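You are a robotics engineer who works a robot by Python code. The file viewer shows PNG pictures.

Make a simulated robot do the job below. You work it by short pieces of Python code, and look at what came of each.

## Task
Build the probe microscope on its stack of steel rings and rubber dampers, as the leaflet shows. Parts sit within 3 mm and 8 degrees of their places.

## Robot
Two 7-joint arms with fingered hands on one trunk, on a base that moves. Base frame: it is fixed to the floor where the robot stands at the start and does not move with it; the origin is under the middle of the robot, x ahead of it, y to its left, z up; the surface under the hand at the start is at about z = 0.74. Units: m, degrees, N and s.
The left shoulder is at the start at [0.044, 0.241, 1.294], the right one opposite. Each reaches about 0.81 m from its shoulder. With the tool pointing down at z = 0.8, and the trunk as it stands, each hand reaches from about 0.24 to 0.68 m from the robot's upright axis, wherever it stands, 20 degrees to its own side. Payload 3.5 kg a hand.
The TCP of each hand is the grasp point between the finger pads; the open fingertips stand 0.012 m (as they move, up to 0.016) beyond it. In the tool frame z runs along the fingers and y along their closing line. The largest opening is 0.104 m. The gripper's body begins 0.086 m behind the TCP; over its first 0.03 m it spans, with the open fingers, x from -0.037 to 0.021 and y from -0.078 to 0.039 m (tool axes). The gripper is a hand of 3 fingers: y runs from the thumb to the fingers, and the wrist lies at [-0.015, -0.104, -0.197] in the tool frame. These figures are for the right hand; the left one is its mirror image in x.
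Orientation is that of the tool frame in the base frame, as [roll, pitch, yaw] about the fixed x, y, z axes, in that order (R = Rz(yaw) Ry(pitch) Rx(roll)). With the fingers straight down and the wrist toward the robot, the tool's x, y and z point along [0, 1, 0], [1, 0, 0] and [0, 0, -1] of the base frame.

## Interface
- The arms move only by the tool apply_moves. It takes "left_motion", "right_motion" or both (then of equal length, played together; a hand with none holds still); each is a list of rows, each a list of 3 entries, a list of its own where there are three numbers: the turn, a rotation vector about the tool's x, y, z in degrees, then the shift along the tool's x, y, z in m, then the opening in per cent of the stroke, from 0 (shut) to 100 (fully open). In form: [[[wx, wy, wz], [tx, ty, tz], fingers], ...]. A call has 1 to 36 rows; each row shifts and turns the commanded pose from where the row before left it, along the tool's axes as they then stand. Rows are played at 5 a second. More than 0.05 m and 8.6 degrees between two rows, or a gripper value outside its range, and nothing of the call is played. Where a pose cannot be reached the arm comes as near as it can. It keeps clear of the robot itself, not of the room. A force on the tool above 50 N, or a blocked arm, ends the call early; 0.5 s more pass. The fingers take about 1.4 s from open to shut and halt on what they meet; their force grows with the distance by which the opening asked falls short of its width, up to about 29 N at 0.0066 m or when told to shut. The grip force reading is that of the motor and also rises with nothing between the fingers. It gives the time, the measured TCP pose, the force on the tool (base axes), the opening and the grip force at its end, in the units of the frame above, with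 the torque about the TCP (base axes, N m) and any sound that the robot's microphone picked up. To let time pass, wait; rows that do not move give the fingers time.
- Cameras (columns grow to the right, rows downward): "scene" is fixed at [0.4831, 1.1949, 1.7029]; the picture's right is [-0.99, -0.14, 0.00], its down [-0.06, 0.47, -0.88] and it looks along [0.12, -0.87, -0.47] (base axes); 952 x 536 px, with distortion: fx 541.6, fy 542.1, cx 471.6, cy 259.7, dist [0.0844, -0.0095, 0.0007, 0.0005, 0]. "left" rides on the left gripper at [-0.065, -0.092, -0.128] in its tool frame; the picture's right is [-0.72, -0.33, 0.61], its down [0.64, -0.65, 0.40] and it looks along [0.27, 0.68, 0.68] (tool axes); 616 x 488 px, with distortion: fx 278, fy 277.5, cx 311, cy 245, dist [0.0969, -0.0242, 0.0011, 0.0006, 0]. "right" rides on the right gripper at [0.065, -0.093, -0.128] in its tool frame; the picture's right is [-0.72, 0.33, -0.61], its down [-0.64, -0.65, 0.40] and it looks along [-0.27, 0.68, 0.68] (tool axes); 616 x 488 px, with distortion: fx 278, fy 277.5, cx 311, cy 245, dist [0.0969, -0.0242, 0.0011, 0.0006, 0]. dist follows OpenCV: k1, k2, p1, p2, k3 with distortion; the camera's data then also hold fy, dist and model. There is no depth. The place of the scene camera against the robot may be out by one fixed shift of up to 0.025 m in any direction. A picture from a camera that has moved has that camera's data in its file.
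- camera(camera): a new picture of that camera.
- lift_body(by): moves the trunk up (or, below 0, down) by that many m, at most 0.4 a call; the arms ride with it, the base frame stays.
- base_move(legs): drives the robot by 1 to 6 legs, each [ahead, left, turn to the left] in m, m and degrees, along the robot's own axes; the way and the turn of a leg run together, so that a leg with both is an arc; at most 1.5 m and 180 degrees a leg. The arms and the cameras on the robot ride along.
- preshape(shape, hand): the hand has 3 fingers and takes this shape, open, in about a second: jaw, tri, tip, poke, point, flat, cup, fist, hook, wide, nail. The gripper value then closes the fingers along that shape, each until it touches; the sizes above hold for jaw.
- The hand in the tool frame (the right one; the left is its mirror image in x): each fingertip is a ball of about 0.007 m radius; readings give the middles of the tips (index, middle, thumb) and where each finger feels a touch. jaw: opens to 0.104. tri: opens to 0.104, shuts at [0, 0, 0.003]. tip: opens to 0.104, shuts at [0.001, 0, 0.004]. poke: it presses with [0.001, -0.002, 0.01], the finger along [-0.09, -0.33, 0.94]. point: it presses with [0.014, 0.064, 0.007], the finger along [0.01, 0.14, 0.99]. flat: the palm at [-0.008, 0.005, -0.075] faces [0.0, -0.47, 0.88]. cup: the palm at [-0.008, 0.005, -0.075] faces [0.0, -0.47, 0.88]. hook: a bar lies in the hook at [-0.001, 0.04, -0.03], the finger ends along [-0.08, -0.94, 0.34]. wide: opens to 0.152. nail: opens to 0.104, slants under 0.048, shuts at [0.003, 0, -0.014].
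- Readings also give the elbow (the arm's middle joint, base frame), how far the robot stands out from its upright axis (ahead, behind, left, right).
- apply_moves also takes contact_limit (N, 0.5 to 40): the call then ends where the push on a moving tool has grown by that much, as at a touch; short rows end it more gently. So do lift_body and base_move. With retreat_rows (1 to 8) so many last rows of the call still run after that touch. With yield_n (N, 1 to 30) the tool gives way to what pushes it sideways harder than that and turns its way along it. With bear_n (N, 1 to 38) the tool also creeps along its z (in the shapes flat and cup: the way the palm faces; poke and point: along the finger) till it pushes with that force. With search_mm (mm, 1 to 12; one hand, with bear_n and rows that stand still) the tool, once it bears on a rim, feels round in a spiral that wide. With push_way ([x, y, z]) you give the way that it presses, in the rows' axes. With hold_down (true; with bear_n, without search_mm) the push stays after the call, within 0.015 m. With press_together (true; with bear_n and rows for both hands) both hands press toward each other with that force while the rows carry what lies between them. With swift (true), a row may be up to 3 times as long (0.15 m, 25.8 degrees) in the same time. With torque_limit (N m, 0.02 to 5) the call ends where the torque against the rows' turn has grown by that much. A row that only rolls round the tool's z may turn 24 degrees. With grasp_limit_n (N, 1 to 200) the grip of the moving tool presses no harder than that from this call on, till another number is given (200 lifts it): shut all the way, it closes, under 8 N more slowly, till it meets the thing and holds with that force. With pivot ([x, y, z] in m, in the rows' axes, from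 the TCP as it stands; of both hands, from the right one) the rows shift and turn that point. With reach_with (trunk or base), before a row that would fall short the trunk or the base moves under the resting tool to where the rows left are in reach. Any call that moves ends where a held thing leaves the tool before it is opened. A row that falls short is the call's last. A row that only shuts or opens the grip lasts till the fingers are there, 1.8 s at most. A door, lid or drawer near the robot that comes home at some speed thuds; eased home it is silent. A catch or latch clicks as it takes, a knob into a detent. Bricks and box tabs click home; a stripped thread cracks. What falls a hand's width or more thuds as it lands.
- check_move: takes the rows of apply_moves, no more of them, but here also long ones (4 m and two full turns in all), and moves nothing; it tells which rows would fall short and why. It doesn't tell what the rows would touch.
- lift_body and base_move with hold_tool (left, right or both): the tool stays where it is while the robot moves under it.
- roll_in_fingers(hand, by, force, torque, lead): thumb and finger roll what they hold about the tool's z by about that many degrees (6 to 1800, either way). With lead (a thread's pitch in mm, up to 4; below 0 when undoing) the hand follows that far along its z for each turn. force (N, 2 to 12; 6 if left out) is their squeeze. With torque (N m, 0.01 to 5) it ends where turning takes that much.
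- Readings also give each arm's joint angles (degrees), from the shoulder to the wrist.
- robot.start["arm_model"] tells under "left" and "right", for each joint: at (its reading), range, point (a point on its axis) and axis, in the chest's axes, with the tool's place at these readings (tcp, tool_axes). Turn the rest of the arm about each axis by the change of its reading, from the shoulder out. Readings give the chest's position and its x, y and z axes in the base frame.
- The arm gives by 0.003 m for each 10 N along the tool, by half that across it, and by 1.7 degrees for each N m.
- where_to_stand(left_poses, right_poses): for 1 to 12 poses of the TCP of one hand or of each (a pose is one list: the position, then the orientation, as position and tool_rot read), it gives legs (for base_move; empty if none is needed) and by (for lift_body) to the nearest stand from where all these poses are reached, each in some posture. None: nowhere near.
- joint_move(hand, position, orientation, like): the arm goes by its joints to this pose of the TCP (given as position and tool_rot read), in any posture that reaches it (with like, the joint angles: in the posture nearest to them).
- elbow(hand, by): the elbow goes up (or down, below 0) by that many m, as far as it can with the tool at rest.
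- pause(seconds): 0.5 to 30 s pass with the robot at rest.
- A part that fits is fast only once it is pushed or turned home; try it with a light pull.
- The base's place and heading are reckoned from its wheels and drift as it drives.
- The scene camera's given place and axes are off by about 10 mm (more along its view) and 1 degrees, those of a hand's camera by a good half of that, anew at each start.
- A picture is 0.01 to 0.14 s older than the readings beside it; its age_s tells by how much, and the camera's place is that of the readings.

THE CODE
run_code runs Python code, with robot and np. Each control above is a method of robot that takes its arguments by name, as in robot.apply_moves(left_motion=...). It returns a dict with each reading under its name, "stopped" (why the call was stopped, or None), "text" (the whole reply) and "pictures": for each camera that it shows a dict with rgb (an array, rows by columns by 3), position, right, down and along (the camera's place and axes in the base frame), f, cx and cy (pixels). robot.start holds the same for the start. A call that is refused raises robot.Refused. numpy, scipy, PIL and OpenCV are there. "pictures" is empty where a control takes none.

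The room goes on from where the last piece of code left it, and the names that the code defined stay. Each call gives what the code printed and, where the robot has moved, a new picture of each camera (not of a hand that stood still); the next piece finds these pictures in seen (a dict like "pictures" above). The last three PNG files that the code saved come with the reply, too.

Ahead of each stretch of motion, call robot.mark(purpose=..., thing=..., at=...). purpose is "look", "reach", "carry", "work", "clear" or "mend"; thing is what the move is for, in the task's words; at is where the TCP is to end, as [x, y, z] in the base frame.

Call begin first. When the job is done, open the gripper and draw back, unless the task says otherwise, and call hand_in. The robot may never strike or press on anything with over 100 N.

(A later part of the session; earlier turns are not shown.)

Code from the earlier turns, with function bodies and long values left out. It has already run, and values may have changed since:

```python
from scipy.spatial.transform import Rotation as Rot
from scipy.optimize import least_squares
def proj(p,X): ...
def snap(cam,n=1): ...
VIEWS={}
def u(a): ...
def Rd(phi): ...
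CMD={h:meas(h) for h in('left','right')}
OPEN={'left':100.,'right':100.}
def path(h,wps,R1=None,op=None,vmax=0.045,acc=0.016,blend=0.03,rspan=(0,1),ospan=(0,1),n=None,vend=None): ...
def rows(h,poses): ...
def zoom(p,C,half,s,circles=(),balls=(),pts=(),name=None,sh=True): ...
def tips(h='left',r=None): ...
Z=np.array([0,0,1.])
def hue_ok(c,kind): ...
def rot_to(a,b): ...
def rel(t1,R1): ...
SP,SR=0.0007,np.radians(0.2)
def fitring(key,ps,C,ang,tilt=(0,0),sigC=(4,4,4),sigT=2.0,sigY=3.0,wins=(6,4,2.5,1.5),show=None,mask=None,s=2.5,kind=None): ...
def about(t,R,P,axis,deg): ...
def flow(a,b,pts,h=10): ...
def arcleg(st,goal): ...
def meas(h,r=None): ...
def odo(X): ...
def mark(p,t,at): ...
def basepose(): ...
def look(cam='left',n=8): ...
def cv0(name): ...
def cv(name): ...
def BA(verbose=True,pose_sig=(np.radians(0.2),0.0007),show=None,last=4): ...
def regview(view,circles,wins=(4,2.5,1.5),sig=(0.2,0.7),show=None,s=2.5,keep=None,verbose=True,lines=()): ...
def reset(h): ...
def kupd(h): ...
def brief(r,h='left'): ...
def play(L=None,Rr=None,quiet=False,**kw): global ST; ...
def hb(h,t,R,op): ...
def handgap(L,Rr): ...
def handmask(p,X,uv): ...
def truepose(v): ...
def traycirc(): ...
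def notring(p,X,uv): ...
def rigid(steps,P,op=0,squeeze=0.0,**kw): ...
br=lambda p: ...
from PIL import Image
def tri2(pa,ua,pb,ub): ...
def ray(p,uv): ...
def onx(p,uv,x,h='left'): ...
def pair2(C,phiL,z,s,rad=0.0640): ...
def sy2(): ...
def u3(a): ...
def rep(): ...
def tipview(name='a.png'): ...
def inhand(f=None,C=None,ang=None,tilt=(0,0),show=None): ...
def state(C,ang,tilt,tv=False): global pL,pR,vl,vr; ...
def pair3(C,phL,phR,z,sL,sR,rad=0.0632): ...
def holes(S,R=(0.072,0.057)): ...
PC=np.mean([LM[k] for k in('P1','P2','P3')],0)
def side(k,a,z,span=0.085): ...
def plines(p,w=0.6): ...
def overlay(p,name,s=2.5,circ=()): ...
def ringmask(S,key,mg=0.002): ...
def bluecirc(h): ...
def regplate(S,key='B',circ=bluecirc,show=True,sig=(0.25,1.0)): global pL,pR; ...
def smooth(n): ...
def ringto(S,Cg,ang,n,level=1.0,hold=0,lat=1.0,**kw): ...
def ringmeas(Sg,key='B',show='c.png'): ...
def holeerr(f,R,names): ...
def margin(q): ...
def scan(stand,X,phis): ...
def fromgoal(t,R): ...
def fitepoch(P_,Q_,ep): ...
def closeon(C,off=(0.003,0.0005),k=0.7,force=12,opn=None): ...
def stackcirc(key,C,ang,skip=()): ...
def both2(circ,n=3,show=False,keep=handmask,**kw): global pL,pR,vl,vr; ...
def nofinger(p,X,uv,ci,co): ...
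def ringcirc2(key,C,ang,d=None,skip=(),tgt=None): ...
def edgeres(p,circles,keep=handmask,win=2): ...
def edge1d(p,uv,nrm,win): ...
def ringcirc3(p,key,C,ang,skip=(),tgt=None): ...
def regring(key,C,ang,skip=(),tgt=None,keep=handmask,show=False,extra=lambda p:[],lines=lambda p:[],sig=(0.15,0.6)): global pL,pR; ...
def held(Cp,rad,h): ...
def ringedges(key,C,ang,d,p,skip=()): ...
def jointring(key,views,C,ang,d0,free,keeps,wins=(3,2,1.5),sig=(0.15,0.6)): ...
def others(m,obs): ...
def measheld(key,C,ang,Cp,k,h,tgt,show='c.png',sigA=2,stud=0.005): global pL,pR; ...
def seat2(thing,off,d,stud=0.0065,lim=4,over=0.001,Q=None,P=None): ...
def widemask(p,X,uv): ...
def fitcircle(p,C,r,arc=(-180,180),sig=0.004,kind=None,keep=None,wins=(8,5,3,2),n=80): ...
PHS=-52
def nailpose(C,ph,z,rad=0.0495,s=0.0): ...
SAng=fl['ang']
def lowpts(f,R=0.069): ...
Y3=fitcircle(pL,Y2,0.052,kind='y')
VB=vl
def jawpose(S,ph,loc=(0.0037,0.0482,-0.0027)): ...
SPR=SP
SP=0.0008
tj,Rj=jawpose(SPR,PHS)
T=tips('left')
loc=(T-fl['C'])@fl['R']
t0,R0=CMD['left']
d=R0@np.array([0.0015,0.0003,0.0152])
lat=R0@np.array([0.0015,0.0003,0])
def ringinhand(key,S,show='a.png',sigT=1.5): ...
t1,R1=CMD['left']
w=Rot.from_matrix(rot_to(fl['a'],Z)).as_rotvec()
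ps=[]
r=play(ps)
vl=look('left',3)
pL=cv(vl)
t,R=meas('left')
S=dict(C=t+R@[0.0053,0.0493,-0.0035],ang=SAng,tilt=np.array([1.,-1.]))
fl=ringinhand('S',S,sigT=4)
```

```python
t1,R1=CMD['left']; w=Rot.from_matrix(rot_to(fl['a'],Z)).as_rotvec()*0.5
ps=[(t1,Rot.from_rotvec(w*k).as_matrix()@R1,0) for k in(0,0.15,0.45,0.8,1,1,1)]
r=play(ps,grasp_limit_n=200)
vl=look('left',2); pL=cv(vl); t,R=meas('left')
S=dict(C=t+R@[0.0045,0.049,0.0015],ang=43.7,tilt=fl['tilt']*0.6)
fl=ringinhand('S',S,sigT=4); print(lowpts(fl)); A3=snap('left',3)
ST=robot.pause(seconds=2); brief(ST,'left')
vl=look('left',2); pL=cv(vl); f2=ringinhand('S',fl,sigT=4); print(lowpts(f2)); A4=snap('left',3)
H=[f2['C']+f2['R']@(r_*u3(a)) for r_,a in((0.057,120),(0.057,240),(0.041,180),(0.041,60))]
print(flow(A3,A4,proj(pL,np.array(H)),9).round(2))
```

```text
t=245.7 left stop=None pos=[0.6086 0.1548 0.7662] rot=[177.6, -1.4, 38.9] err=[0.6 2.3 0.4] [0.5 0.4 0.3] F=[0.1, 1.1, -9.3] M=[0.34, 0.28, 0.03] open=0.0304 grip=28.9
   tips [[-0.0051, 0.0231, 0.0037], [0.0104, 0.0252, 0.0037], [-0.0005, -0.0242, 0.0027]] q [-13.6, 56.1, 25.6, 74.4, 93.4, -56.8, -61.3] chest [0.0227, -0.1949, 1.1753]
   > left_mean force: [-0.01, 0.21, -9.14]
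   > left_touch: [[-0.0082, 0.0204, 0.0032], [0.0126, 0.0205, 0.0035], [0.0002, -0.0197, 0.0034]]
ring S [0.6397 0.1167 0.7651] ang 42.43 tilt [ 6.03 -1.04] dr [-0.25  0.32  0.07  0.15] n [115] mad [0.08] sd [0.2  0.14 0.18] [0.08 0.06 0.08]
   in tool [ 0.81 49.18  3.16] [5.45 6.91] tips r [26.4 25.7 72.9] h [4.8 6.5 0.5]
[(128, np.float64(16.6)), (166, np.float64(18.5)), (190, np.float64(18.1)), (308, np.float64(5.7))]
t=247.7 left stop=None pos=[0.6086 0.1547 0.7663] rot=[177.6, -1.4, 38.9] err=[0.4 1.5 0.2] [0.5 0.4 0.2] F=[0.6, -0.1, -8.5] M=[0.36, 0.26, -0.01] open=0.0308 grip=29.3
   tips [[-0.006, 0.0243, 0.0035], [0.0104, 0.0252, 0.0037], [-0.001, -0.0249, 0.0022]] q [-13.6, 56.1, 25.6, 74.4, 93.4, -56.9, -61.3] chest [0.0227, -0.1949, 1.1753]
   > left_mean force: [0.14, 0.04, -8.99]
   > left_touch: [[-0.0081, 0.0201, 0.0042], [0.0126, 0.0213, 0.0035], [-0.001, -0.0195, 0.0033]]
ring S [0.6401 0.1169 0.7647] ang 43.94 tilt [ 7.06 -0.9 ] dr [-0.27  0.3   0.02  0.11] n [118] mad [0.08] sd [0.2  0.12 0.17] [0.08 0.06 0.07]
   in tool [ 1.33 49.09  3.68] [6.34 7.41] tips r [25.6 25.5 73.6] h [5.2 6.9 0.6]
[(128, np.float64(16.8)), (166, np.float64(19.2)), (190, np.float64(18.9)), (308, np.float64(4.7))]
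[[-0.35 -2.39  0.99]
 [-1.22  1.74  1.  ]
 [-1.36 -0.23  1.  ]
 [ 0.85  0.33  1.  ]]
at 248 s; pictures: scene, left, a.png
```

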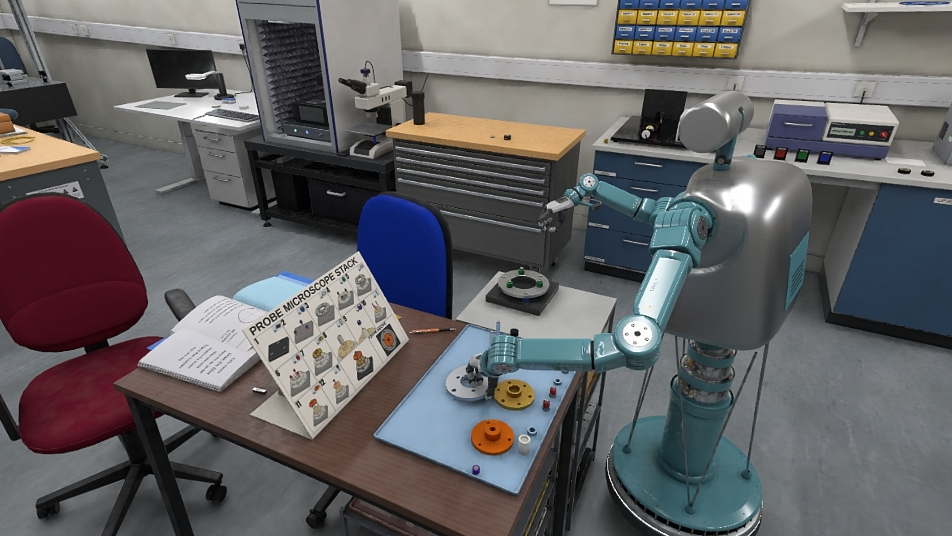

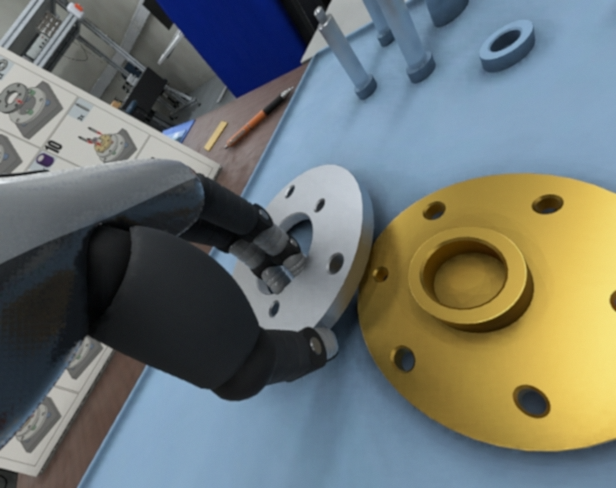

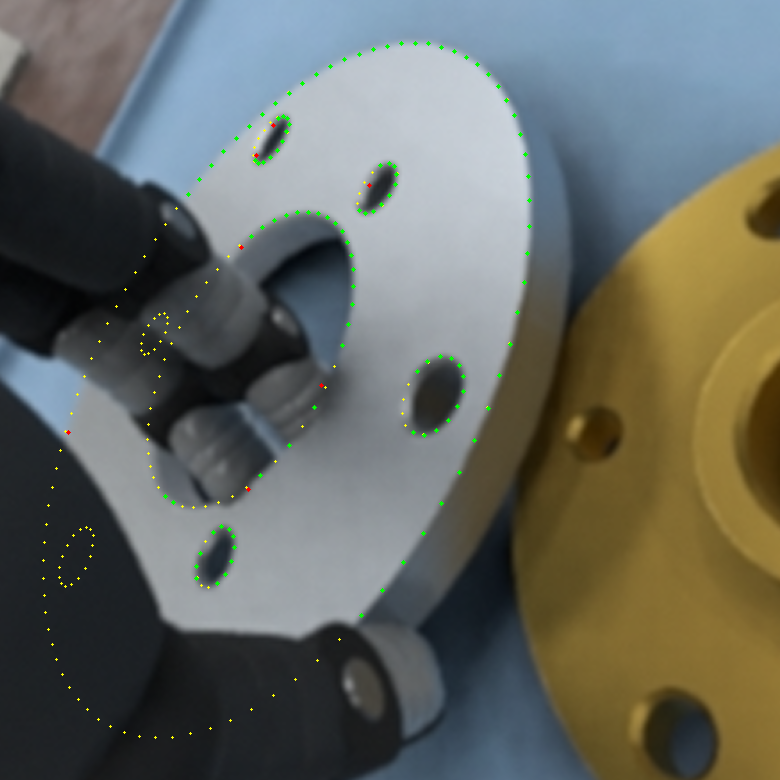

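```python
Ls=[k for k in VIEWS if k.startswith('left')]; print(Ls[-10:],VB)
def circ3(ps,C,r,free=(0.003,0.003,0.003,0.002),kind=None,arc=(-180,180),wins=(7,5,3,2),show=None,keep=None,rel_=True,sign=0):
    x=np.zeros(4); sg=np.array(free)+1e-7
    for win in wins:
        D=[]
        for p in ps:
            az=np.degrees(np.arctan2(*(p['position']-C)[1::-1])) if rel_ else 0
            U=np.array([u3(az+t) for t in np.linspace(*arc,48)]); X=C+x[:3]+(r+x[3])*U; d=X-p['position']; fr_=(d@p['along'])/np.linalg.norm(d,axis=1)>0.5; X,U=X[fr_],U[fr_]
            uv=proj(p,X); t=proj(p,X+np.cross(Z,U)*1e-4)-uv; t/=np.linalg.norm(t,axis=1)[:,None]; nr=np.c_[-t[:,1],t[:,0]]; nr*=np.sign(((proj(p,X+U*1e-3)-uv)*nr).sum(1))[:,None]
            off,ok,ci,co=edge1d(p,uv,nr,win)
            if kind: ok&=hue_ok(ci,kind)
            if sign: ok&=sign*(ci.mean(1)-co.mean(1))>6
            if keep: ok&=keep(p,X,uv)
            D.append((p,U[ok],(uv+nr*off[:,None])[ok],nr[ok]))
        o=least_squares(lambda x:np.r_[np.concatenate([((proj(p,C+x[:3]+(r+x[3])*U)-M)*N).sum(1)/0.4 for p,U,M,N in D if len(U)]),x/sg],x,loss='soft_l1',x_scale=1e-3); x=o.x
    print('circle',C+x[:3],'r',round((r+x[3])*1e3,2),'n',[len(d[1]) for d in D],'mad',np.median(np.abs(o.fun[:-4])*0.4).round(2))
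    if show: Image.fromarray(np.hstack([zoom(p,C+x[:3],85,4,circles=[(C+x[:3],r+x[3])]) for p in ps])).save(show)
    return C+x[:3],r+x[3]
pv=[cv(k) for k in Ls[-7:]]
Yang=51.8
for k in Ls[-7:-2:2]:
    p=cv(k); fy=fitring('Y',[p],Y3,Yang,sigT=0.2,sigC=(3,3,0.5))
    Yl=fy['C']
    for dz in(0.010,0.012,0.014):
        circ3([p],Yl+dz*Z,0.018,free=(1e-4,1e-4,0.003,0.002),sign=1,show='a.png' if dz==0.012 else None)
```

```text
['left110', 'left111', 'left112', 'left113', 'left114', 'left115', 'left116', 'left117', 'left118', 'left119'] left113
ring Y [0.5284 0.1411 0.7554] ang 51.72 tilt [-0.22 -0.08] dr [-0.3  -0.    0.33  0.34] n [125] mad [0.16] sd [0.02 0.03 0.08] [0.09 0.1  0.03]
circle [0.5285 0.1412 0.7692] r 18.82 n [48] mad 0.28
circle [0.5285 0.1412 0.7692] r 18.82 n [48] mad 0.28
circle [0.5285 0.1412 0.7693] r 18.82 n [48] mad 0.28
ring Y [0.5301 0.1402 0.755 ] ang 51.74 tilt [-0.17 -0.04] dr [-0.24 -0.    0.38  0.34] n [135] mad [0.15] sd [0.02 0.03 0.11] [0.1  0.1  0.03]
circle [0.5303 0.1403 0.7688] r 18.83 n [48] mad 0.24
circle [0.5303 0.1403 0.7688] r 18.83 n [48] mad 0.24
circle [0.5303 0.1403 0.7688] r 18.83 n [48] mad 0.24
ring Y [0.5293 0.1398 0.7553] ang 51.65 tilt [-0.17 -0.03] dr [-0.23 -0.    0.4   0.34] n [132] mad [0.14] sd [0.02 0.03 0.09] [0.08 0.09 0.03]
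circle [0.5293 0.1398 0.7693] r 18.91 n [48] mad 0.18
circle [0.5293 0.1398 0.7693] r 18.91 n [48] mad 0.18
circle [0.5293 0.1398 0.7693] r 18.91 n [48] mad 0.18
at 248 s; pictures: a.png
```

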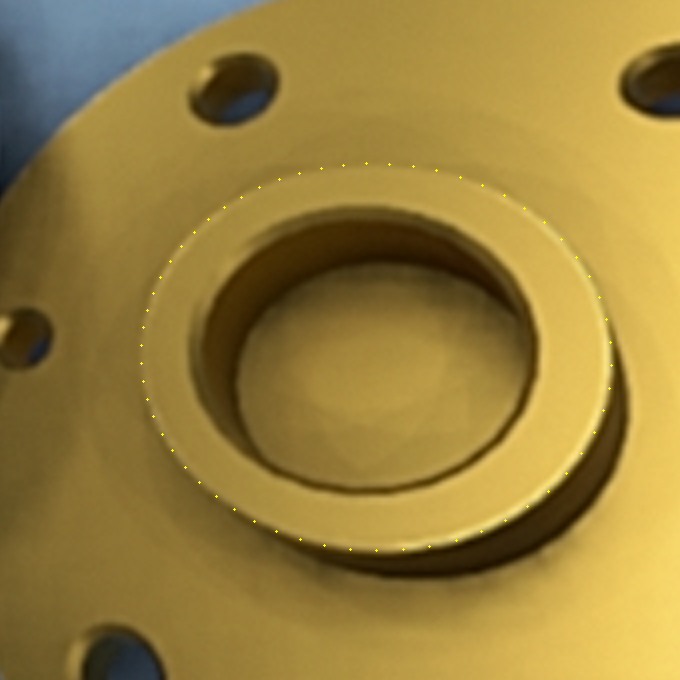

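```python
YC=np.array([0.5293,0.1400,0.754]); f=f2
Cb=f['C']-0.010*f['a']; tgt=YC+0.082*u3(-7); d=np.r_[(tgt-Cb)[:2],0]; print(d)
piv=np.r_[Cb[:2]+0.0685*u(-7),0.7445]; ax=np.cross(u3(173),Z); t1,R1=CMD['left']
d=d-np.array(about(Cb,np.eye(3),piv,ax,3.3)[0]-Cb)*[1,1,0]
mark('mend','small steel ring',meas('left')[0]+d+0.008*Z)
ps=[]
for ang,k,zz in zip((0.7,2.2,3.8,4.9,5.0,5.0,5.0,5.0,4.6,3.8,3.3,3.3,3.3),(0,0,0.04,0.15,0.36,0.6,0.82,0.96,1,1,1,1,1),(0,0,0,0,0,0,0,0,0,0,0.001,0.003,0.0035)):
    a,b=about(t1,R1,piv,ax,ang); ps.append((a+d*k-zz*Z,b,0))
r=play(ps)
vl=look('left',2); pL=cv(vl); t,R=meas('left')
S=dict(C=t+R@[0.001,0.049,0.0035],ang=43.9,tilt=10.4*u(-7))
fl=ringinhand('S',S,sigT=3); print(lowpts(fl),np.linalg.norm((fl['C']-0.01*fl['a']-YC)[:2]))
```

```text
[-0.0282  0.0129  0.    ]
t=250.6 left stop=None pos=[0.5813 0.1652 0.7728] rot=[179.5, 1.1, 38.7] err=[ 0.7 -0.8  4.3] [0.  0.2 0. ] F=[-0.5, 0.7, -9.4] M=[0.33, 0.26, 0.03] open=0.0307 grip=28.7
   tips [[-0.006, 0.0243, 0.0035], [0.0104, 0.0252, 0.0037], [-0.0015, -0.0238, 0.0033]] q [-20.3, 55.2, 31.8, 78.0, 93.8, -60.3, -59.6] chest [0.0226, -0.1949, 1.1753]
   > left_touch: [[-0.008, 0.0207, 0.0035], [0.0137, 0.0209, 0.004], [-0.0006, -0.0195, 0.0027]]
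ring S [0.6133 0.1288 0.7674] ang 43.31 tilt [10.55 -0.76] dr [-0.22  0.32  0.03  0.08] n [115] mad [0.09] sd [0.2  0.13 0.19] [0.08 0.06 0.08]
   in tool [ 2.9  48.38  5.76] [6.62 7.48] tips r [25.7 24.4 72. ] h [7.1 8.9 1.5]
[(128, np.float64(22.0)), (166, np.float64(25.9)), (190, np.float64(25.7)), (308, np.float64(5.2))] 0.0829726026370188
at 251 s; pictures: scene, left, a.png
```

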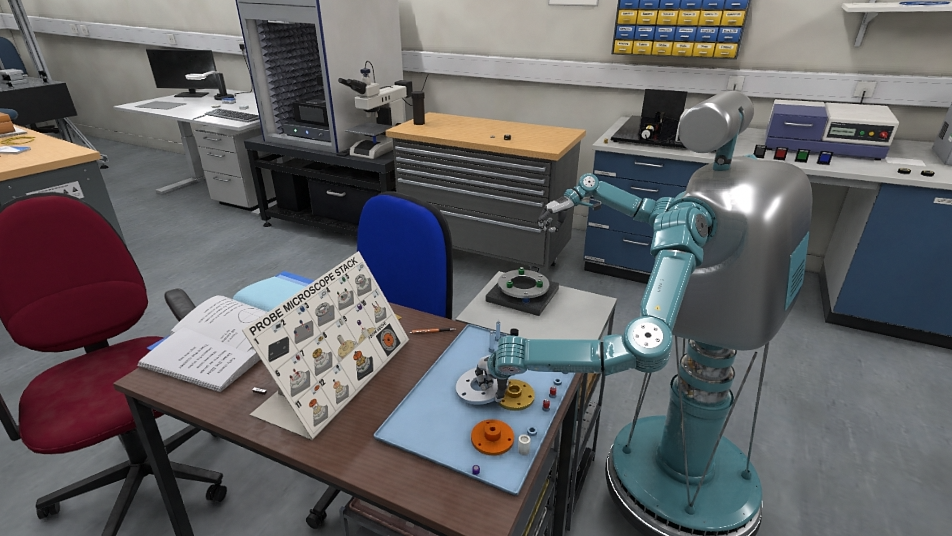

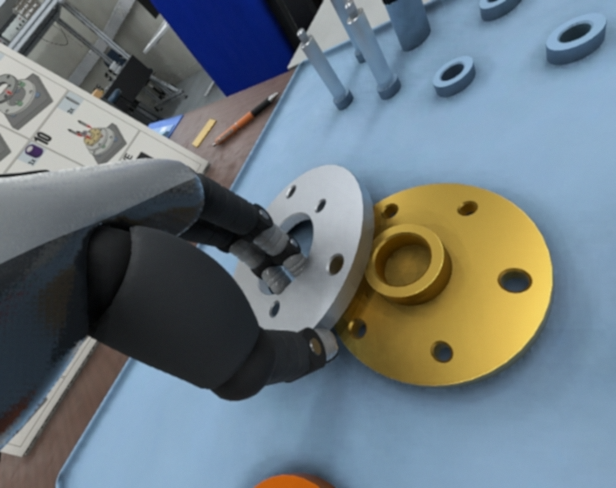

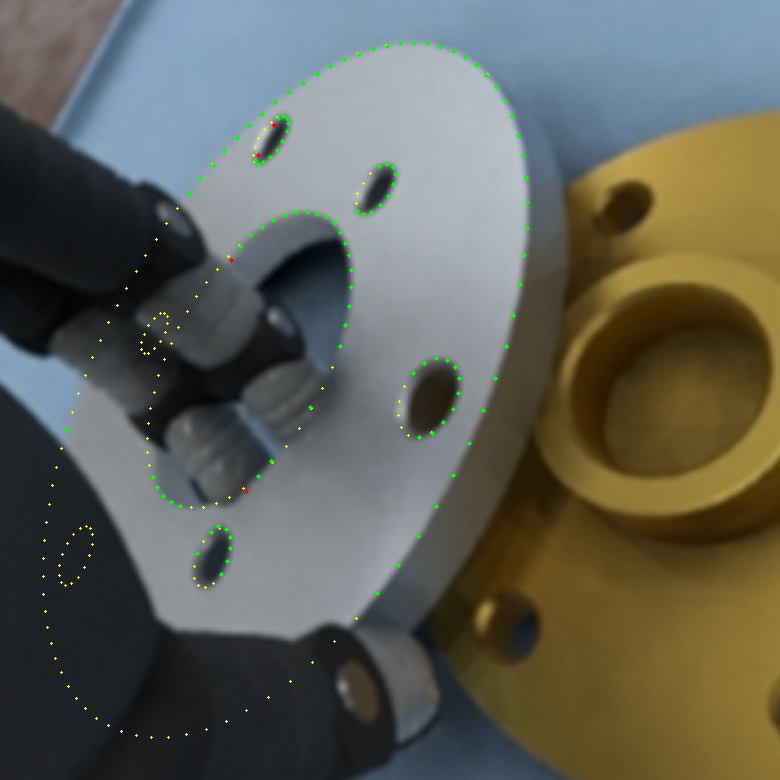

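```python
A5=snap('left',3); H=[fl['C']+fl['R']@(r_*u3(a)) for r_,a in((0.057,120),(0.057,240),(0.041,180),(0.041,60))]
print(flow(A4,A5,proj(pL,np.array(H)),9).round(2))
t1,R1=CMD['left']; w=np.cross(u3(128),Z)*np.radians(0.8)
r=play([(t1-Z*z_,Rot.from_rotvec(w*k).as_matrix()@R1,0) for z_,k in((0.001,0),(0.0025,0.3),(0.004,0.7),(0.0048,1),(0.0048,1),(0.0048,1))])
vl=look('left',2); pL=cv(vl); t,R=meas('left')
fl=ringinhand('S',dict(fl,C=fl['C']-0.001*Z),sigT=3); print(lowpts(fl),np.linalg.norm((fl['C']-0.01*fl['a']-YC)[:2]))
fy=fitring('Y',[pL],YC,51.7,sigT=0.2,sigC=(3,3,0.5))
```

```text
[[0.16 0.84 0.99]
 [1.39 0.05 1.  ]
 [0.94 0.42 1.  ]
 [0.48 0.32 1.  ]]
t=251.9 left stop=None pos=[0.5818 0.1651 0.7702] rot=[179.7, 1.0, 38.8] err=[ 0.5 -0.1  2.2] [-0.4 -0.2  0.1] F=[0.3, 1.7, -1.2] M=[0.18, 0.17, 0.01] open=0.0307 grip=28.5
   tips [[-0.0071, 0.023, 0.0042], [0.011, 0.0244, 0.0035], [-0.0009, -0.0244, 0.0031]] q [-19.8, 55.3, 31.2, 77.7, 93.6, -60.1, -59.5] chest [0.0221, -0.195, 1.1754]
   > left_mean force: [0.8, 2.52, -1.7]
   > left_touch: [[-0.0082, 0.0209, 0.0042], [0.0129, 0.0201, 0.0038], [-0.0014, -0.0196, 0.0029]]
ring S [0.6135 0.129  0.7681] ang 43.28 tilt [10.29  0.87] dr [-0.24  0.32  0.03  0.11] n [117] mad [0.11] sd [0.2  0.13 0.19] [0.08 0.06 0.08]
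   in tool [ 2.71 47.98  2.33] [7.5  5.88] tips r [26.3 24.9 72. ] h [3.3 6.5 0.3]
[(128, np.float64(20.9)), (166, np.float64(25.8)), (190, np.float64(26.4)), (308, np.float64(7.5))] 0.08321672319480333
ring Y [0.5291 0.1399 0.7552] ang 51.64 tilt [0.11 0.08] dr [-0.07  0.    0.3   0.33] n [131] mad [0.11] sd [0.03 0.04 0.1 ] [0.1  0.08 0.04]
at 252 s; pictures: scene, a.png
```

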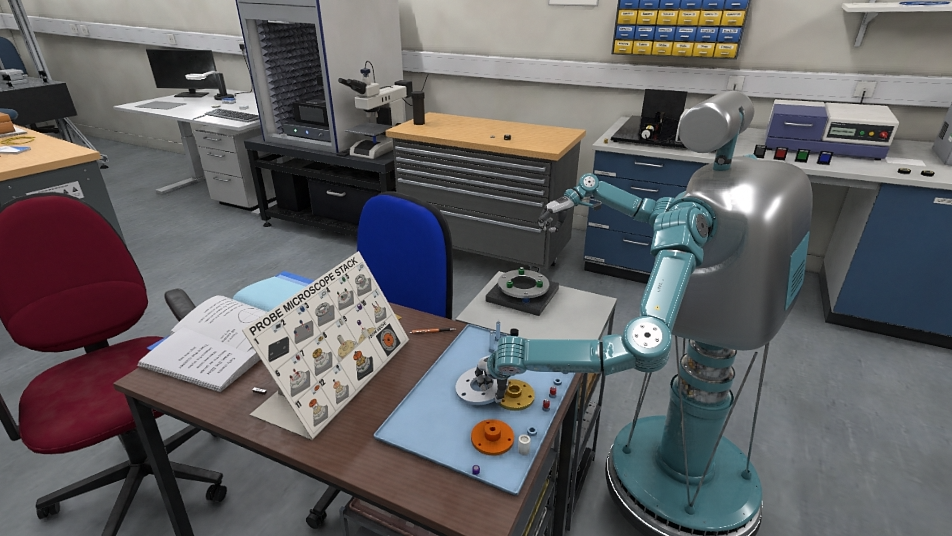

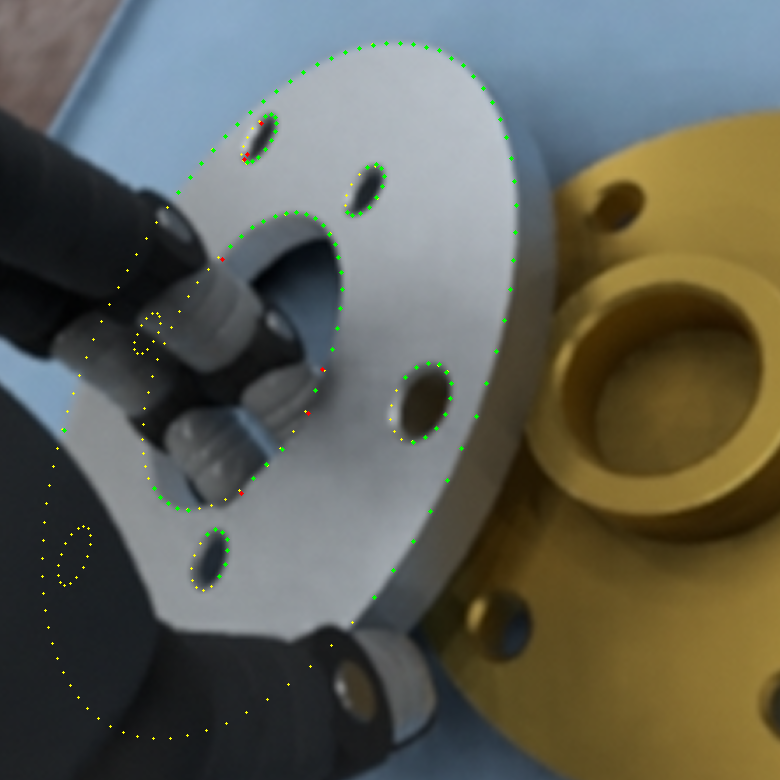

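```python
t1,R1=CMD['left']; r=play([(t1,R1,56)])
vl=look('left',3); pL=cv(vl)
fl=ringinhand('S',dict(fl,tilt=10.4*u(-7)),sigT=3); print(lowpts(fl),np.linalg.norm((fl['C']-0.01*fl['a']-YC)[:2]))
fy=fitring('Y',[pL],YC,51.7,sigT=0.2,sigC=(3,3,0.5))
```

```text
t=254.5 left stop=None pos=[0.5802 0.1665 0.7719] rot=[179.5, 1.1, 38.8] err=[-1.3  1.4  2.8] [-0.6 -0.3  0.1] F=[0.1, 0.6, -0.4] M=[0.03, -0.01, 0.02] open=0.0576 grip=0.0
   tips [[-0.0056, 0.0362, 0.0036], [0.0114, 0.0368, 0.0042], [0.0004, -0.0381, 0.0032]] q [-20.2, 55.2, 31.6, 78.0, 93.5, -60.2, -59.4] chest [0.0208, -0.1949, 1.1755]
   > left_mean force: [0.06, -0.29, -1.3]
ring S [0.6146 0.1292 0.7678] ang 42.94 tilt [10.08 -1.91] dr [-0.24  0.28  0.06  0.14] n [133] mad [0.11] sd [0.17 0.1  0.16] [0.07 0.05 0.07]
   in tool [ 4.01 50.57  4.45] [5.55 8.11] tips r [17.2 15.6 88. ] h [ 6.9  8.  -2.7]
[(128, np.float64(23.1)), (166, np.float64(26.1)), (190, np.float64(25.3)), (308, np.float64(4.8))] 0.08419126949061466
ring Y [0.5301 0.1403 0.7554] ang 51.67 tilt [0.1  0.01] dr [-0.08  0.    0.3   0.33] n [134] mad [0.12] sd [0.04 0.04 0.1 ] [0.1  0.07 0.04]
at 255 s; pictures: scene, left, a.png
```

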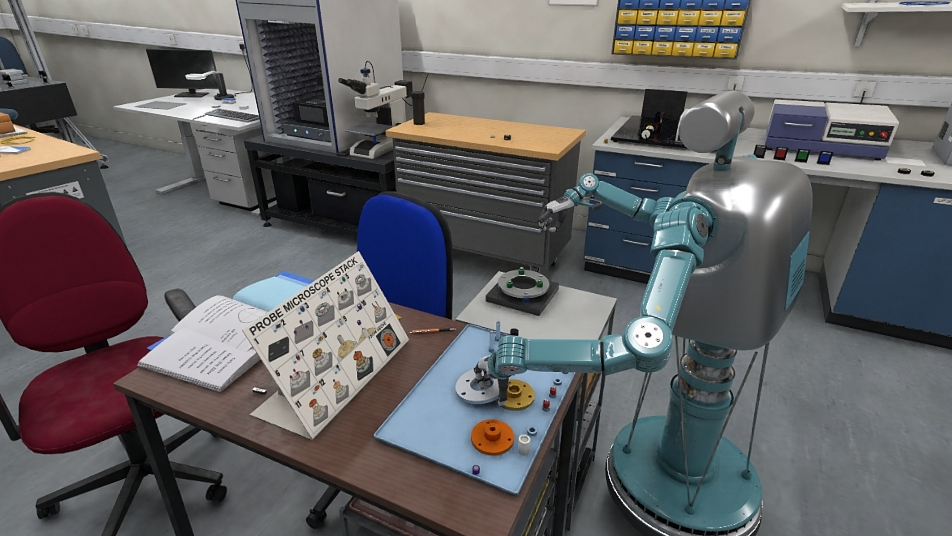

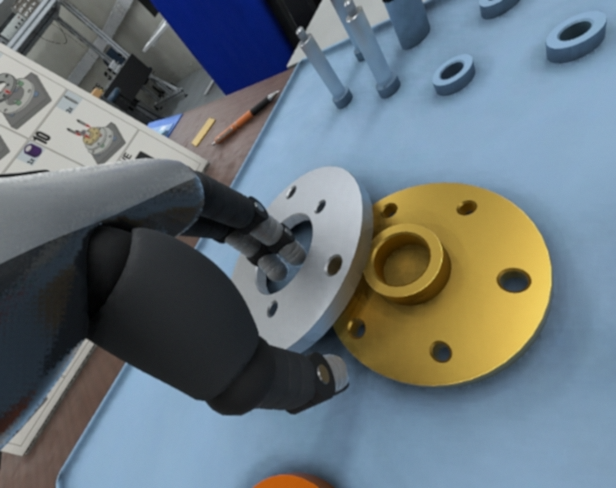

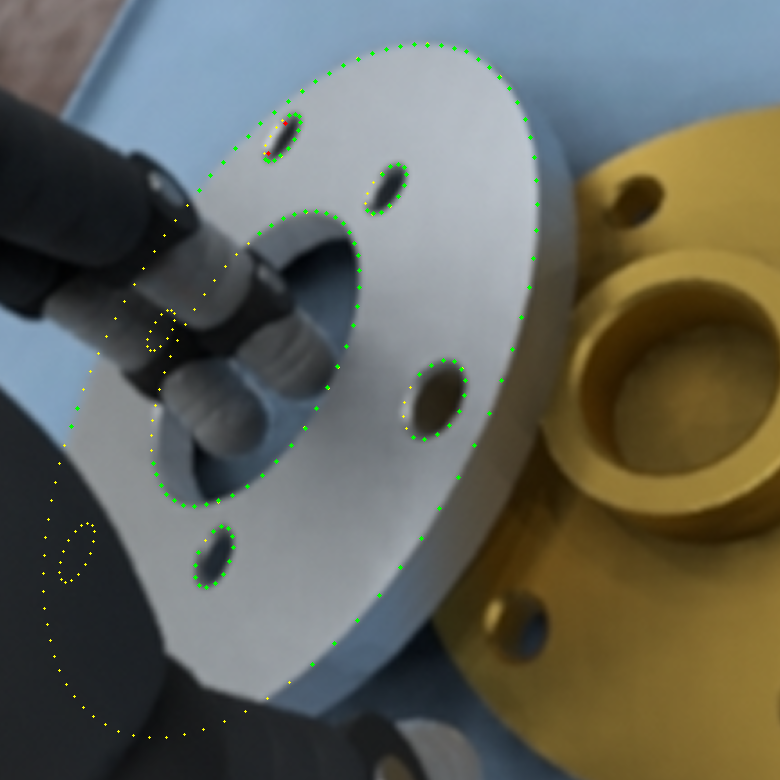

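```python
def hookpose(f,ph,psi=7.4,hmid=0.00025,rad=0.0496,xc=0.003):
    Ra=rot_to(Z,f['a'])@Rd(ph); R=Ra@Rot.from_euler('x',psi,degrees=True).as_matrix()
    M=f['C']+f['a']*(hmid-0.010)-rad*Ra[:,1]-xc*Ra[:,0]; return M-R@[0,-0.0001,0.00335],R
PHS=-56
th_,Rh=hookpose(fl,PHS); t1,R1=rel(th_,Rh); t0,R0=CMD['left']; print(t1-t0)
ps=path('left',[t1+0.004*Z,t1],R1,48,acc=0.003,blend=0.003,n=6,rspan=(0,0.85))
for t,R,op in ps:
    tt=t+(meas('left')[0]-t0); w_=op*0.00052+0.0072; T=np.array([[-0.006,w_,0.004],[0.011,w_,0.004],[0,-w_-0.001,0.003]])@R.T+tt; loc=(T-fl['C'])@fl['R']
    print((np.hypot(loc[:,0],loc[:,1])*1e3).round(1),(loc[:,2]*1e3+10).round(1),((T[:,2]-0.7454)*1e3).round(1),(np.linalg.norm(T[:,:2]-fy['C'][:2],axis=1)*1e3).round(1))
print(robot.check_move(left_motion=rows('left',ps))['text'][:200])
```

```text
[ 0.0039  0.0018 -0.004 ]
[17.3 16.  87.1] [ 6.3  7.9 -0.1] [21.8 21.4 24.4] [67.9 81.3 62.3]
[17.4 16.6 86.4] [4.6 5.8 2.1] [20.1 19.3 26.3] [67.7 81.4 63.6]
[17.9 17.7 85. ] [1.3 2.  4.8] [16.9 15.5 28.5] [67.2 81.2 65.4]
[19.1 18.7 83.5] [-2.8 -2.6  6.1] [13.1 11.1 29.4] [65.7 79.9 66.4]
[19.8 19.2 82.7] [-4.5 -4.4  5.6] [11.5  9.4 28.8] [64.9 79.3 66.3]
[20.  19.5 82.4] [-4.9 -4.8  5.2] [11.1  9.  28.3] [64.8 79.1 66.2]
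every row is in reach
left fingertips at the last pose, as now bent (base frame): [[0.585, 0.141, 0.751], [0.599, 0.15, 0.749], [0.551, 0.204, 0.771]]
at 255 s; pictures: scene
```

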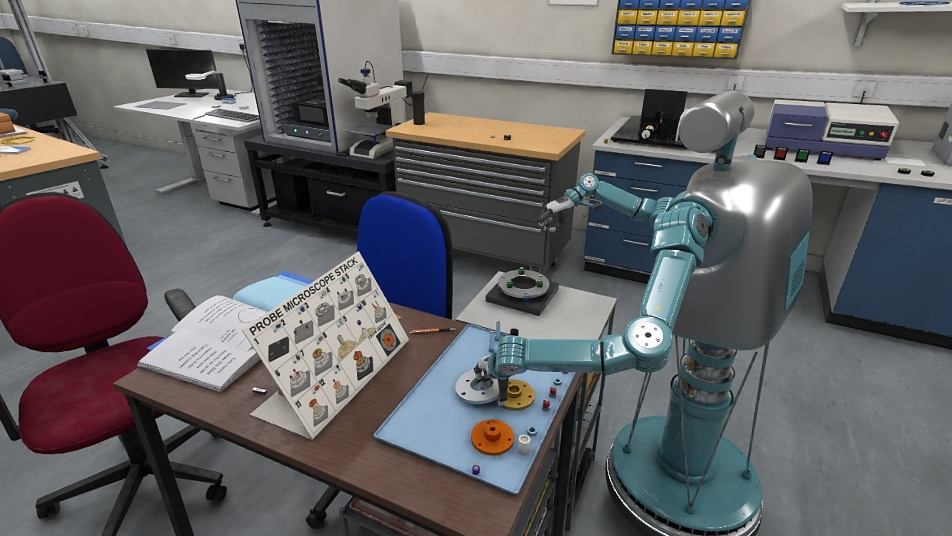

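```python
import inspect
mark('reach','small steel ring',ps[-1][0])
r=play(ps,contact_limit=5)
print(r['text'][:1500])
```

```text
t=256.5 left stop=None pos=[0.5838 0.1663 0.7645] rot=[-164.9, 7.1, 34.6] err=[-0.3 -2.  -3.4] [-0.  -0.  -0.3] F=[-1.4, -1.2, 4.2] M=[-0.05, -0.03, -0.07] open=0.0496 grip=0.1
   tips [[-0.0066, 0.0325, 0.0041], [0.0109, 0.0312, 0.0038], [-0.0009, -0.0325, 0.0027]] q [0.1, 65.0, 7.6, 66.2, 90.3, -70.7, -54.8] chest [0.0204, -0.1952, 1.1755]
   > left_touch: [-, [0.0159, 0.0285, 0.0122], -]
time_s: 256.5
left_position: [0.572, 0.172, 0.7645]
left_tool_rot: [-164.9, 7.1, 34.6]
left_force: [-1.4, -1.2, 4.2]
left_moment: [-0.05, -0.03, -0.07]
left_opening: 0.0496
left_finger_force: 0.1
left_shape: jaw
left_fingertips: [[-0.0066, 0.0325, 0.0041], [0.0109, 0.0312, 0.0038], [-0.0009, -0.0325, 0.0027]]
left_touch: [-, [0.0159, 0.0285, 0.0122], -]
left_joint angles: [0.1, 65.0, 7.6, 66.2, 90.3, -70.7, -54.8]
left_elbow: [0.3056, 0.234, 1.0463]
right_position: [0.4706, -0.523, 0.8998]
right_tool_rot: [156.0, -0.1, 126.5]
right_force: [0.3, 1.5, 1.0]
right_moment: [0.0, -0.03, 0.01]
right_opening: 0.0142
right_finger_force: 0.1
right_shape: nail
right_fingertips: [[0.0027, 0.0147, -0.0133], [-0.0086, -0.0029, -0.0466], [0.0033, -0.016, -0.0143]]
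right_joint angles: [51.1, 13.4, -23.4, 73.9, 71.6, -66.9, -49.7]
right_elbow: [0.0782, -0.5741, 0.9707]
left joints allow a turn about the tool's z of: [30.0, -190.0]
trunk travel left (down, up): [-0.269, 0.485]
robot x, y, heading: [-0.0255, -0.1683, -30.3]
stands out: [0.641, 0.24, 0.711, 0.367]
chest position: [0.0204, -0.1952, 1.1755]
chest axes: [[0.8527, -0.4993, -0.1533], [0.5054, 0.8629, 0.0004], [0.1321, -0.0778, 0.9882]]
at 256 s; pictures: scene, left
```

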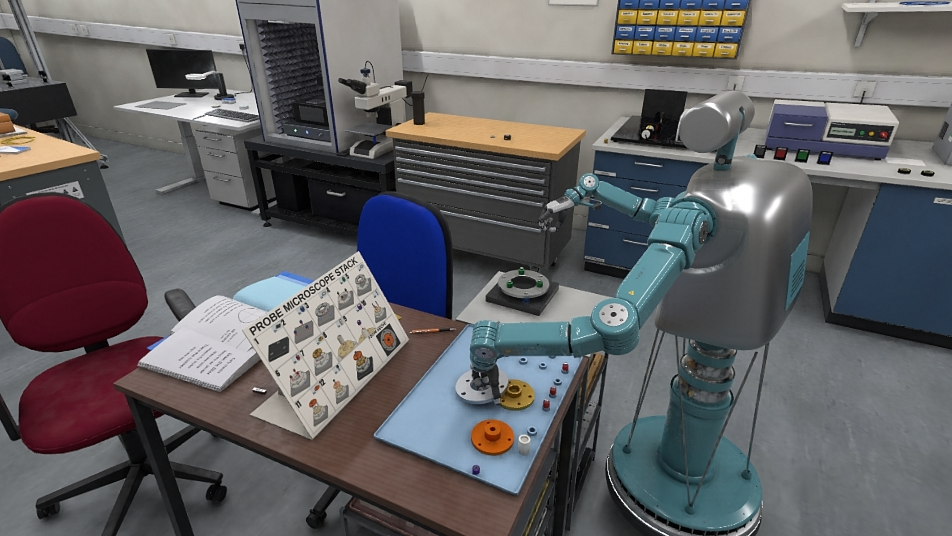

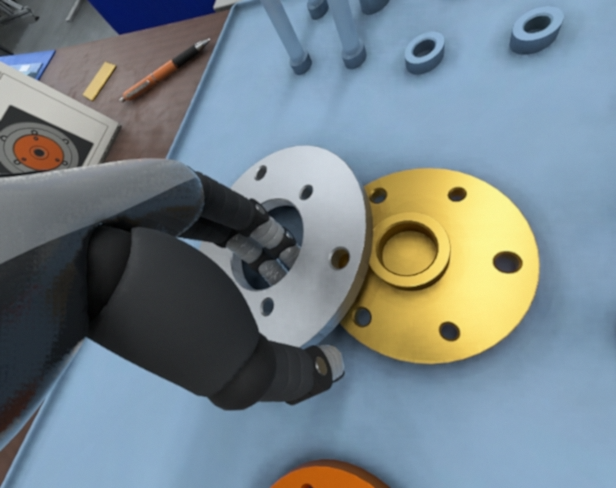

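```python
pL=snap('left',2)
f1=ringinhand('S',fl)
print(f1)
```

```text
ring S [0.6043 0.1387 0.7804] ang 43.06 tilt [ 9.98 -1.59] dr [0.02 0.05 0.1  0.16] n [108] mad [0.14] sd [0.17 0.16 0.33] [0.12 0.12 0.07]
   in tool [ -0.4   29.   -24.42] [ 0.24 -8.26] tips r [ 6.1 11.6 64.8] h [-19.8 -19.2  -9. ]
{'C': array([0.6043, 0.1387, 0.7804]), 'R': array([[ 0.7214, -0.671 ,  0.1715],
       [ 0.6843,  0.7287, -0.0273],
       [-0.1066,  0.1371,  0.9848]]), 'a': array([ 0.1715, -0.0273,  0.9848]), 'ang': np.float64(43.06491956462165), 'tilt': array([ 9.9761, -1.5909])}
at 256 s; pictures: a.png
```

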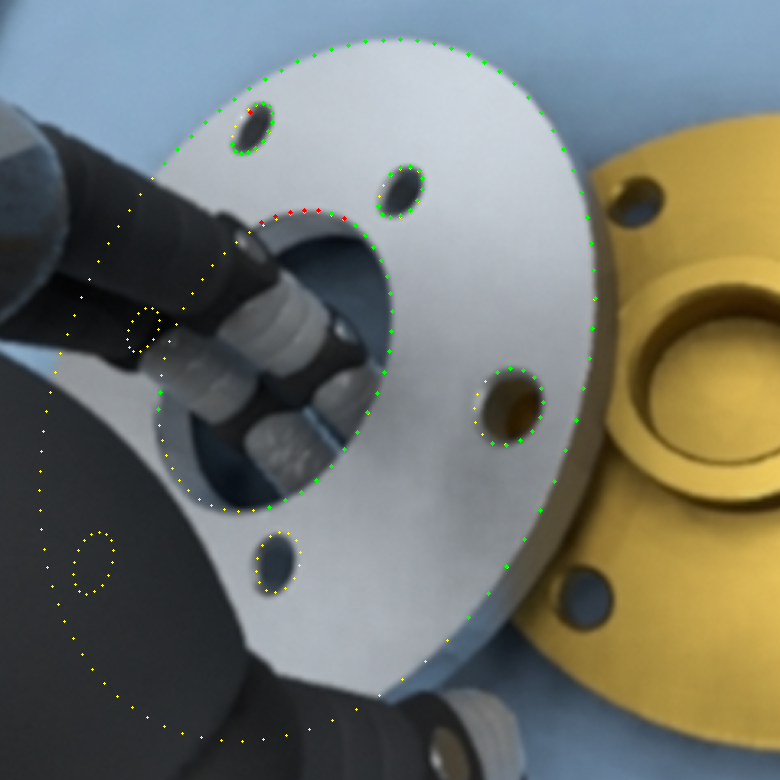

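```python
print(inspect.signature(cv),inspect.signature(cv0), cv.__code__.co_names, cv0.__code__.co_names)
v=look('left',2); print(v)
pL=cv(v)
f1=ringinhand('S',fl)
print(f1)
```

```text
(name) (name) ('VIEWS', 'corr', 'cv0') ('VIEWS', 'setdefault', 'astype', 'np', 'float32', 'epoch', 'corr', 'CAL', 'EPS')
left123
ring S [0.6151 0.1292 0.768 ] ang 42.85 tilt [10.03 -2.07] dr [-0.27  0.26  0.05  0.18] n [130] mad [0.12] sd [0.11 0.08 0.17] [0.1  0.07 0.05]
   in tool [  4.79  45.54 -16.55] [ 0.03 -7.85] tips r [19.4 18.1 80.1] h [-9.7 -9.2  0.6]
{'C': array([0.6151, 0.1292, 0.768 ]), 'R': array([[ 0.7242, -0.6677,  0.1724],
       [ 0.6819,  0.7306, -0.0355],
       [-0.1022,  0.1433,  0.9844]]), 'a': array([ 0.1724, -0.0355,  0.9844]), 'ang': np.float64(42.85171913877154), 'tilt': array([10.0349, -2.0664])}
at 256 s; pictures: a.png
```

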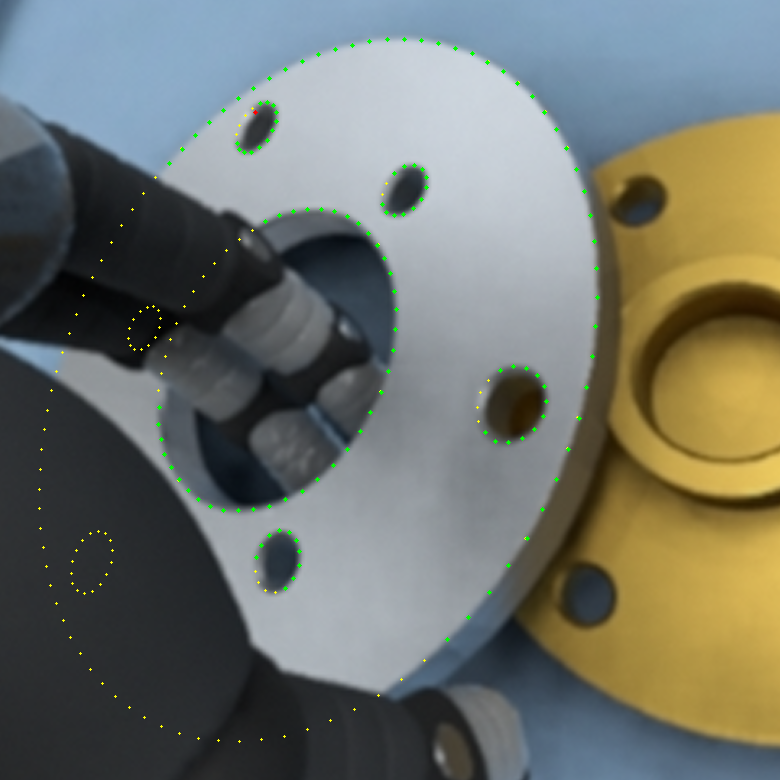

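```python
tp,Rp=hookpose(fl,-56)
t,R=meas('left')
print(tp,t,(t-tp)*1000, np.degrees(Rot.from_matrix(R@Rp.T).as_rotvec()))
def relring(f,t,R,T):
    X=t+np.array(T)@R.T
    L=(X-f['C'])@f['R']
    return np.c_[np.hypot(L[:,0],L[:,1]),L[:,2]+0.010]*1000
T=np.array([[-0.0066, 0.0325, 0.0041], [0.0109, 0.0312, 0.0038], [-0.0009, -0.0325, 0.0027]])
print(relring(f1,t,R,T)); print(relring(fl,tp,Rp,T))
T2=T.copy();T2[:2,1]-=0.005;T2[2,1]+=0.005
print(relring(f1,t,R,T2)); print(relring(fl,tp,Rp,T2))
print(tips('left'))
```

```text
[0.5841 0.1683 0.7679] [0.5838 0.1663 0.7645] [-0.299 -1.994 -3.442] [ 0.4731  0.2078 -0.5373]
[[19.4244 -8.6786]
 [18.0582 -8.1944]
 [80.1399  1.615 ]]
[[19.8447 -4.6925]
 [20.2253 -4.2276]
 [81.7395  5.0676]]
[[23.6176 -7.9936]
 [22.7797 -7.5095]
 [75.2003  0.9301]]
[[24.3029 -4.0485]
 [24.8653 -3.5836]
 [76.7872  4.4236]]
[[0.594  0.1366 0.753 ]
 [0.6078 0.1474 0.7514]
 [0.5657 0.1928 0.7704]]
at 256 s; pictures: none, as the robot has not moved
```

```python
t1,R1=rel(tp+Z*0.0008,Rp)
mark('reach','small steel ring',tp)
r=play([(t1,R1,48)])
v=look('left',2); pL=cv(v)
f1=ringinhand('S',fl)
t,R=meas('left'); print(relring(f1,t,R,T2))
```

```text
t=257.1 left stop=None pos=[0.5846 0.1684 0.7683] rot=[-165.3, 7.3, 35.3] err=[ 0.5  0.1 -0.5] [-0.   0.1 -0.1] F=[0.3, 0.8, -0.4] M=[0.0, 0.0, -0.02] open=0.0502 grip=0.1
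   tips [[-0.0066, 0.0325, 0.0041], [0.0114, 0.0326, 0.0058], [-0.0009, -0.0325, 0.0027]] q [-1.4, 65.2, 9.2, 66.4, 91.1, -70.7, -54.6] chest [0.0207, -0.195, 1.1754]
ring S [0.6143 0.1285 0.7665] ang 42.95 tilt [10.06 -1.98] dr [-0.31  0.27  0.05  0.17] n [135] mad [0.1] sd [0.1  0.07 0.16] [0.09 0.06 0.06]
   in tool [  1.92  48.39 -11.12] [-0.19 -7.43] tips r [19.7 20.2 82. ] h [-4.  -5.8  5.8]
[[24.2478 -2.3505]
 [25.55   -1.9425]
 [77.092   6.1487]]
at 257 s; pictures: scene, a.png
```

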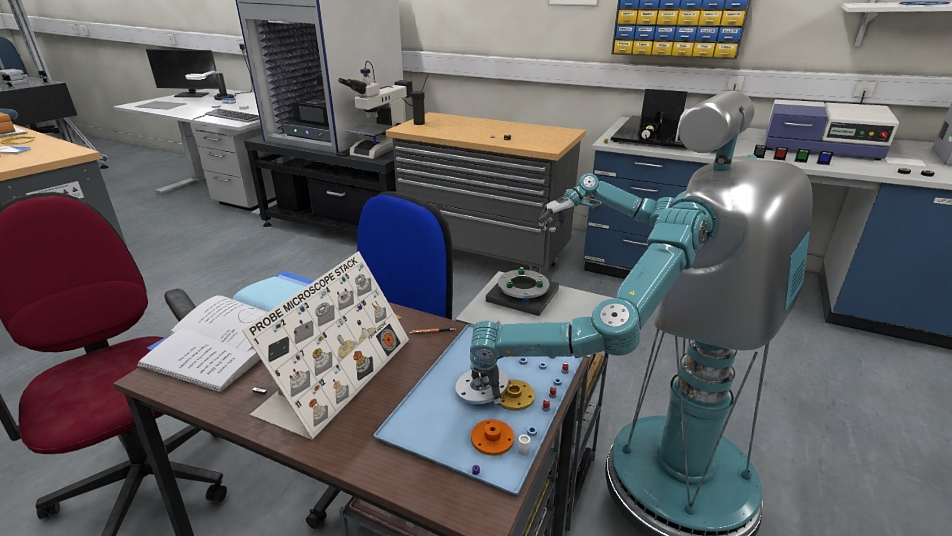

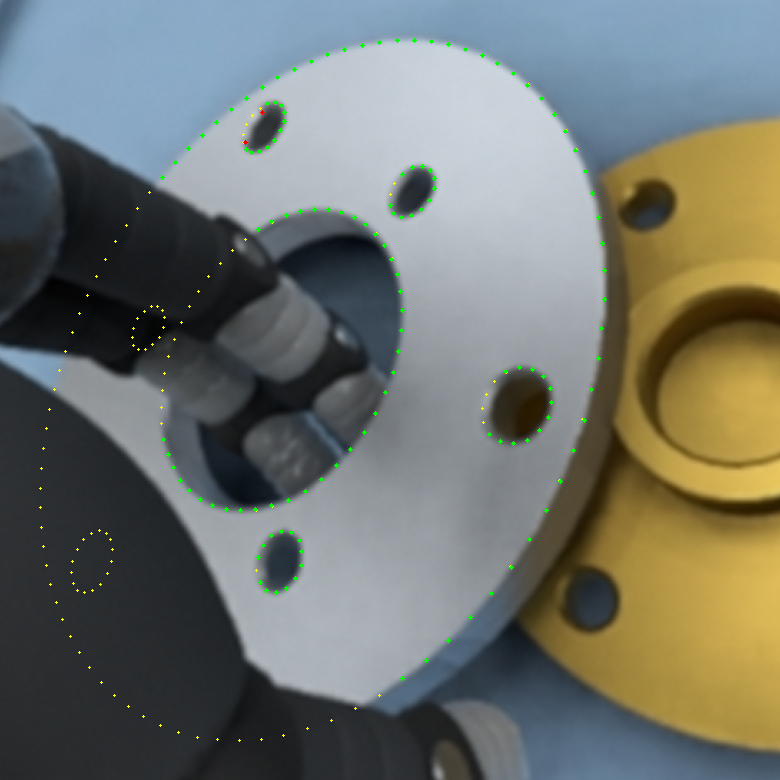

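```python
t0,R0=CMD['left']
mark('reach','small steel ring',t0-Z*0.001)
r=play([(t0-f1['a']*0.001,R0,44),(t0-f1['a']*0.001,R0,0)],grasp_limit_n=200)
v=look('left',2); pL=cv(v)
f2=ringinhand('S',f1)
```

```text
t=259.2 left stop=None pos=[0.5847 0.1705 0.7664] rot=[-164.5, 7.2, 35.3] err=[ 0.6  2.1 -1.2] [ 0.7  0.5 -0.2] F=[-0.1, 0.7, -2.9] M=[0.38, 0.27, 0.03] open=0.0296 grip=29.4
   tips [[-0.0058, 0.0223, 0.004], [0.0104, 0.0217, 0.0028], [-0.0002, -0.0207, 0.0019]] q [-0.6, 65.4, 8.1, 66.5, 90.4, -70.9, -53.9] chest [0.0218, -0.1947, 1.1754]
   > left_touch: [[-0.0067, 0.0234, -0.0032], [0.0114, 0.0247, -0.0031], [-0.0002, -0.0158, 0.0011]]
ring S [0.6166 0.1265 0.7691] ang 42.33 tilt [ 9.37 -2.  ] dr [-0.31  0.32  0.06  0.19] n [130] mad [0.11] sd [0.1  0.07 0.15] [0.09 0.07 0.06]
   in tool [  0.84  51.52 -17.26] [-0.66 -8.57] tips r [32.8 33.8 74.3] h [-7.6 -6.5  0.9]
at 259 s; pictures: scene, left, a.png
```

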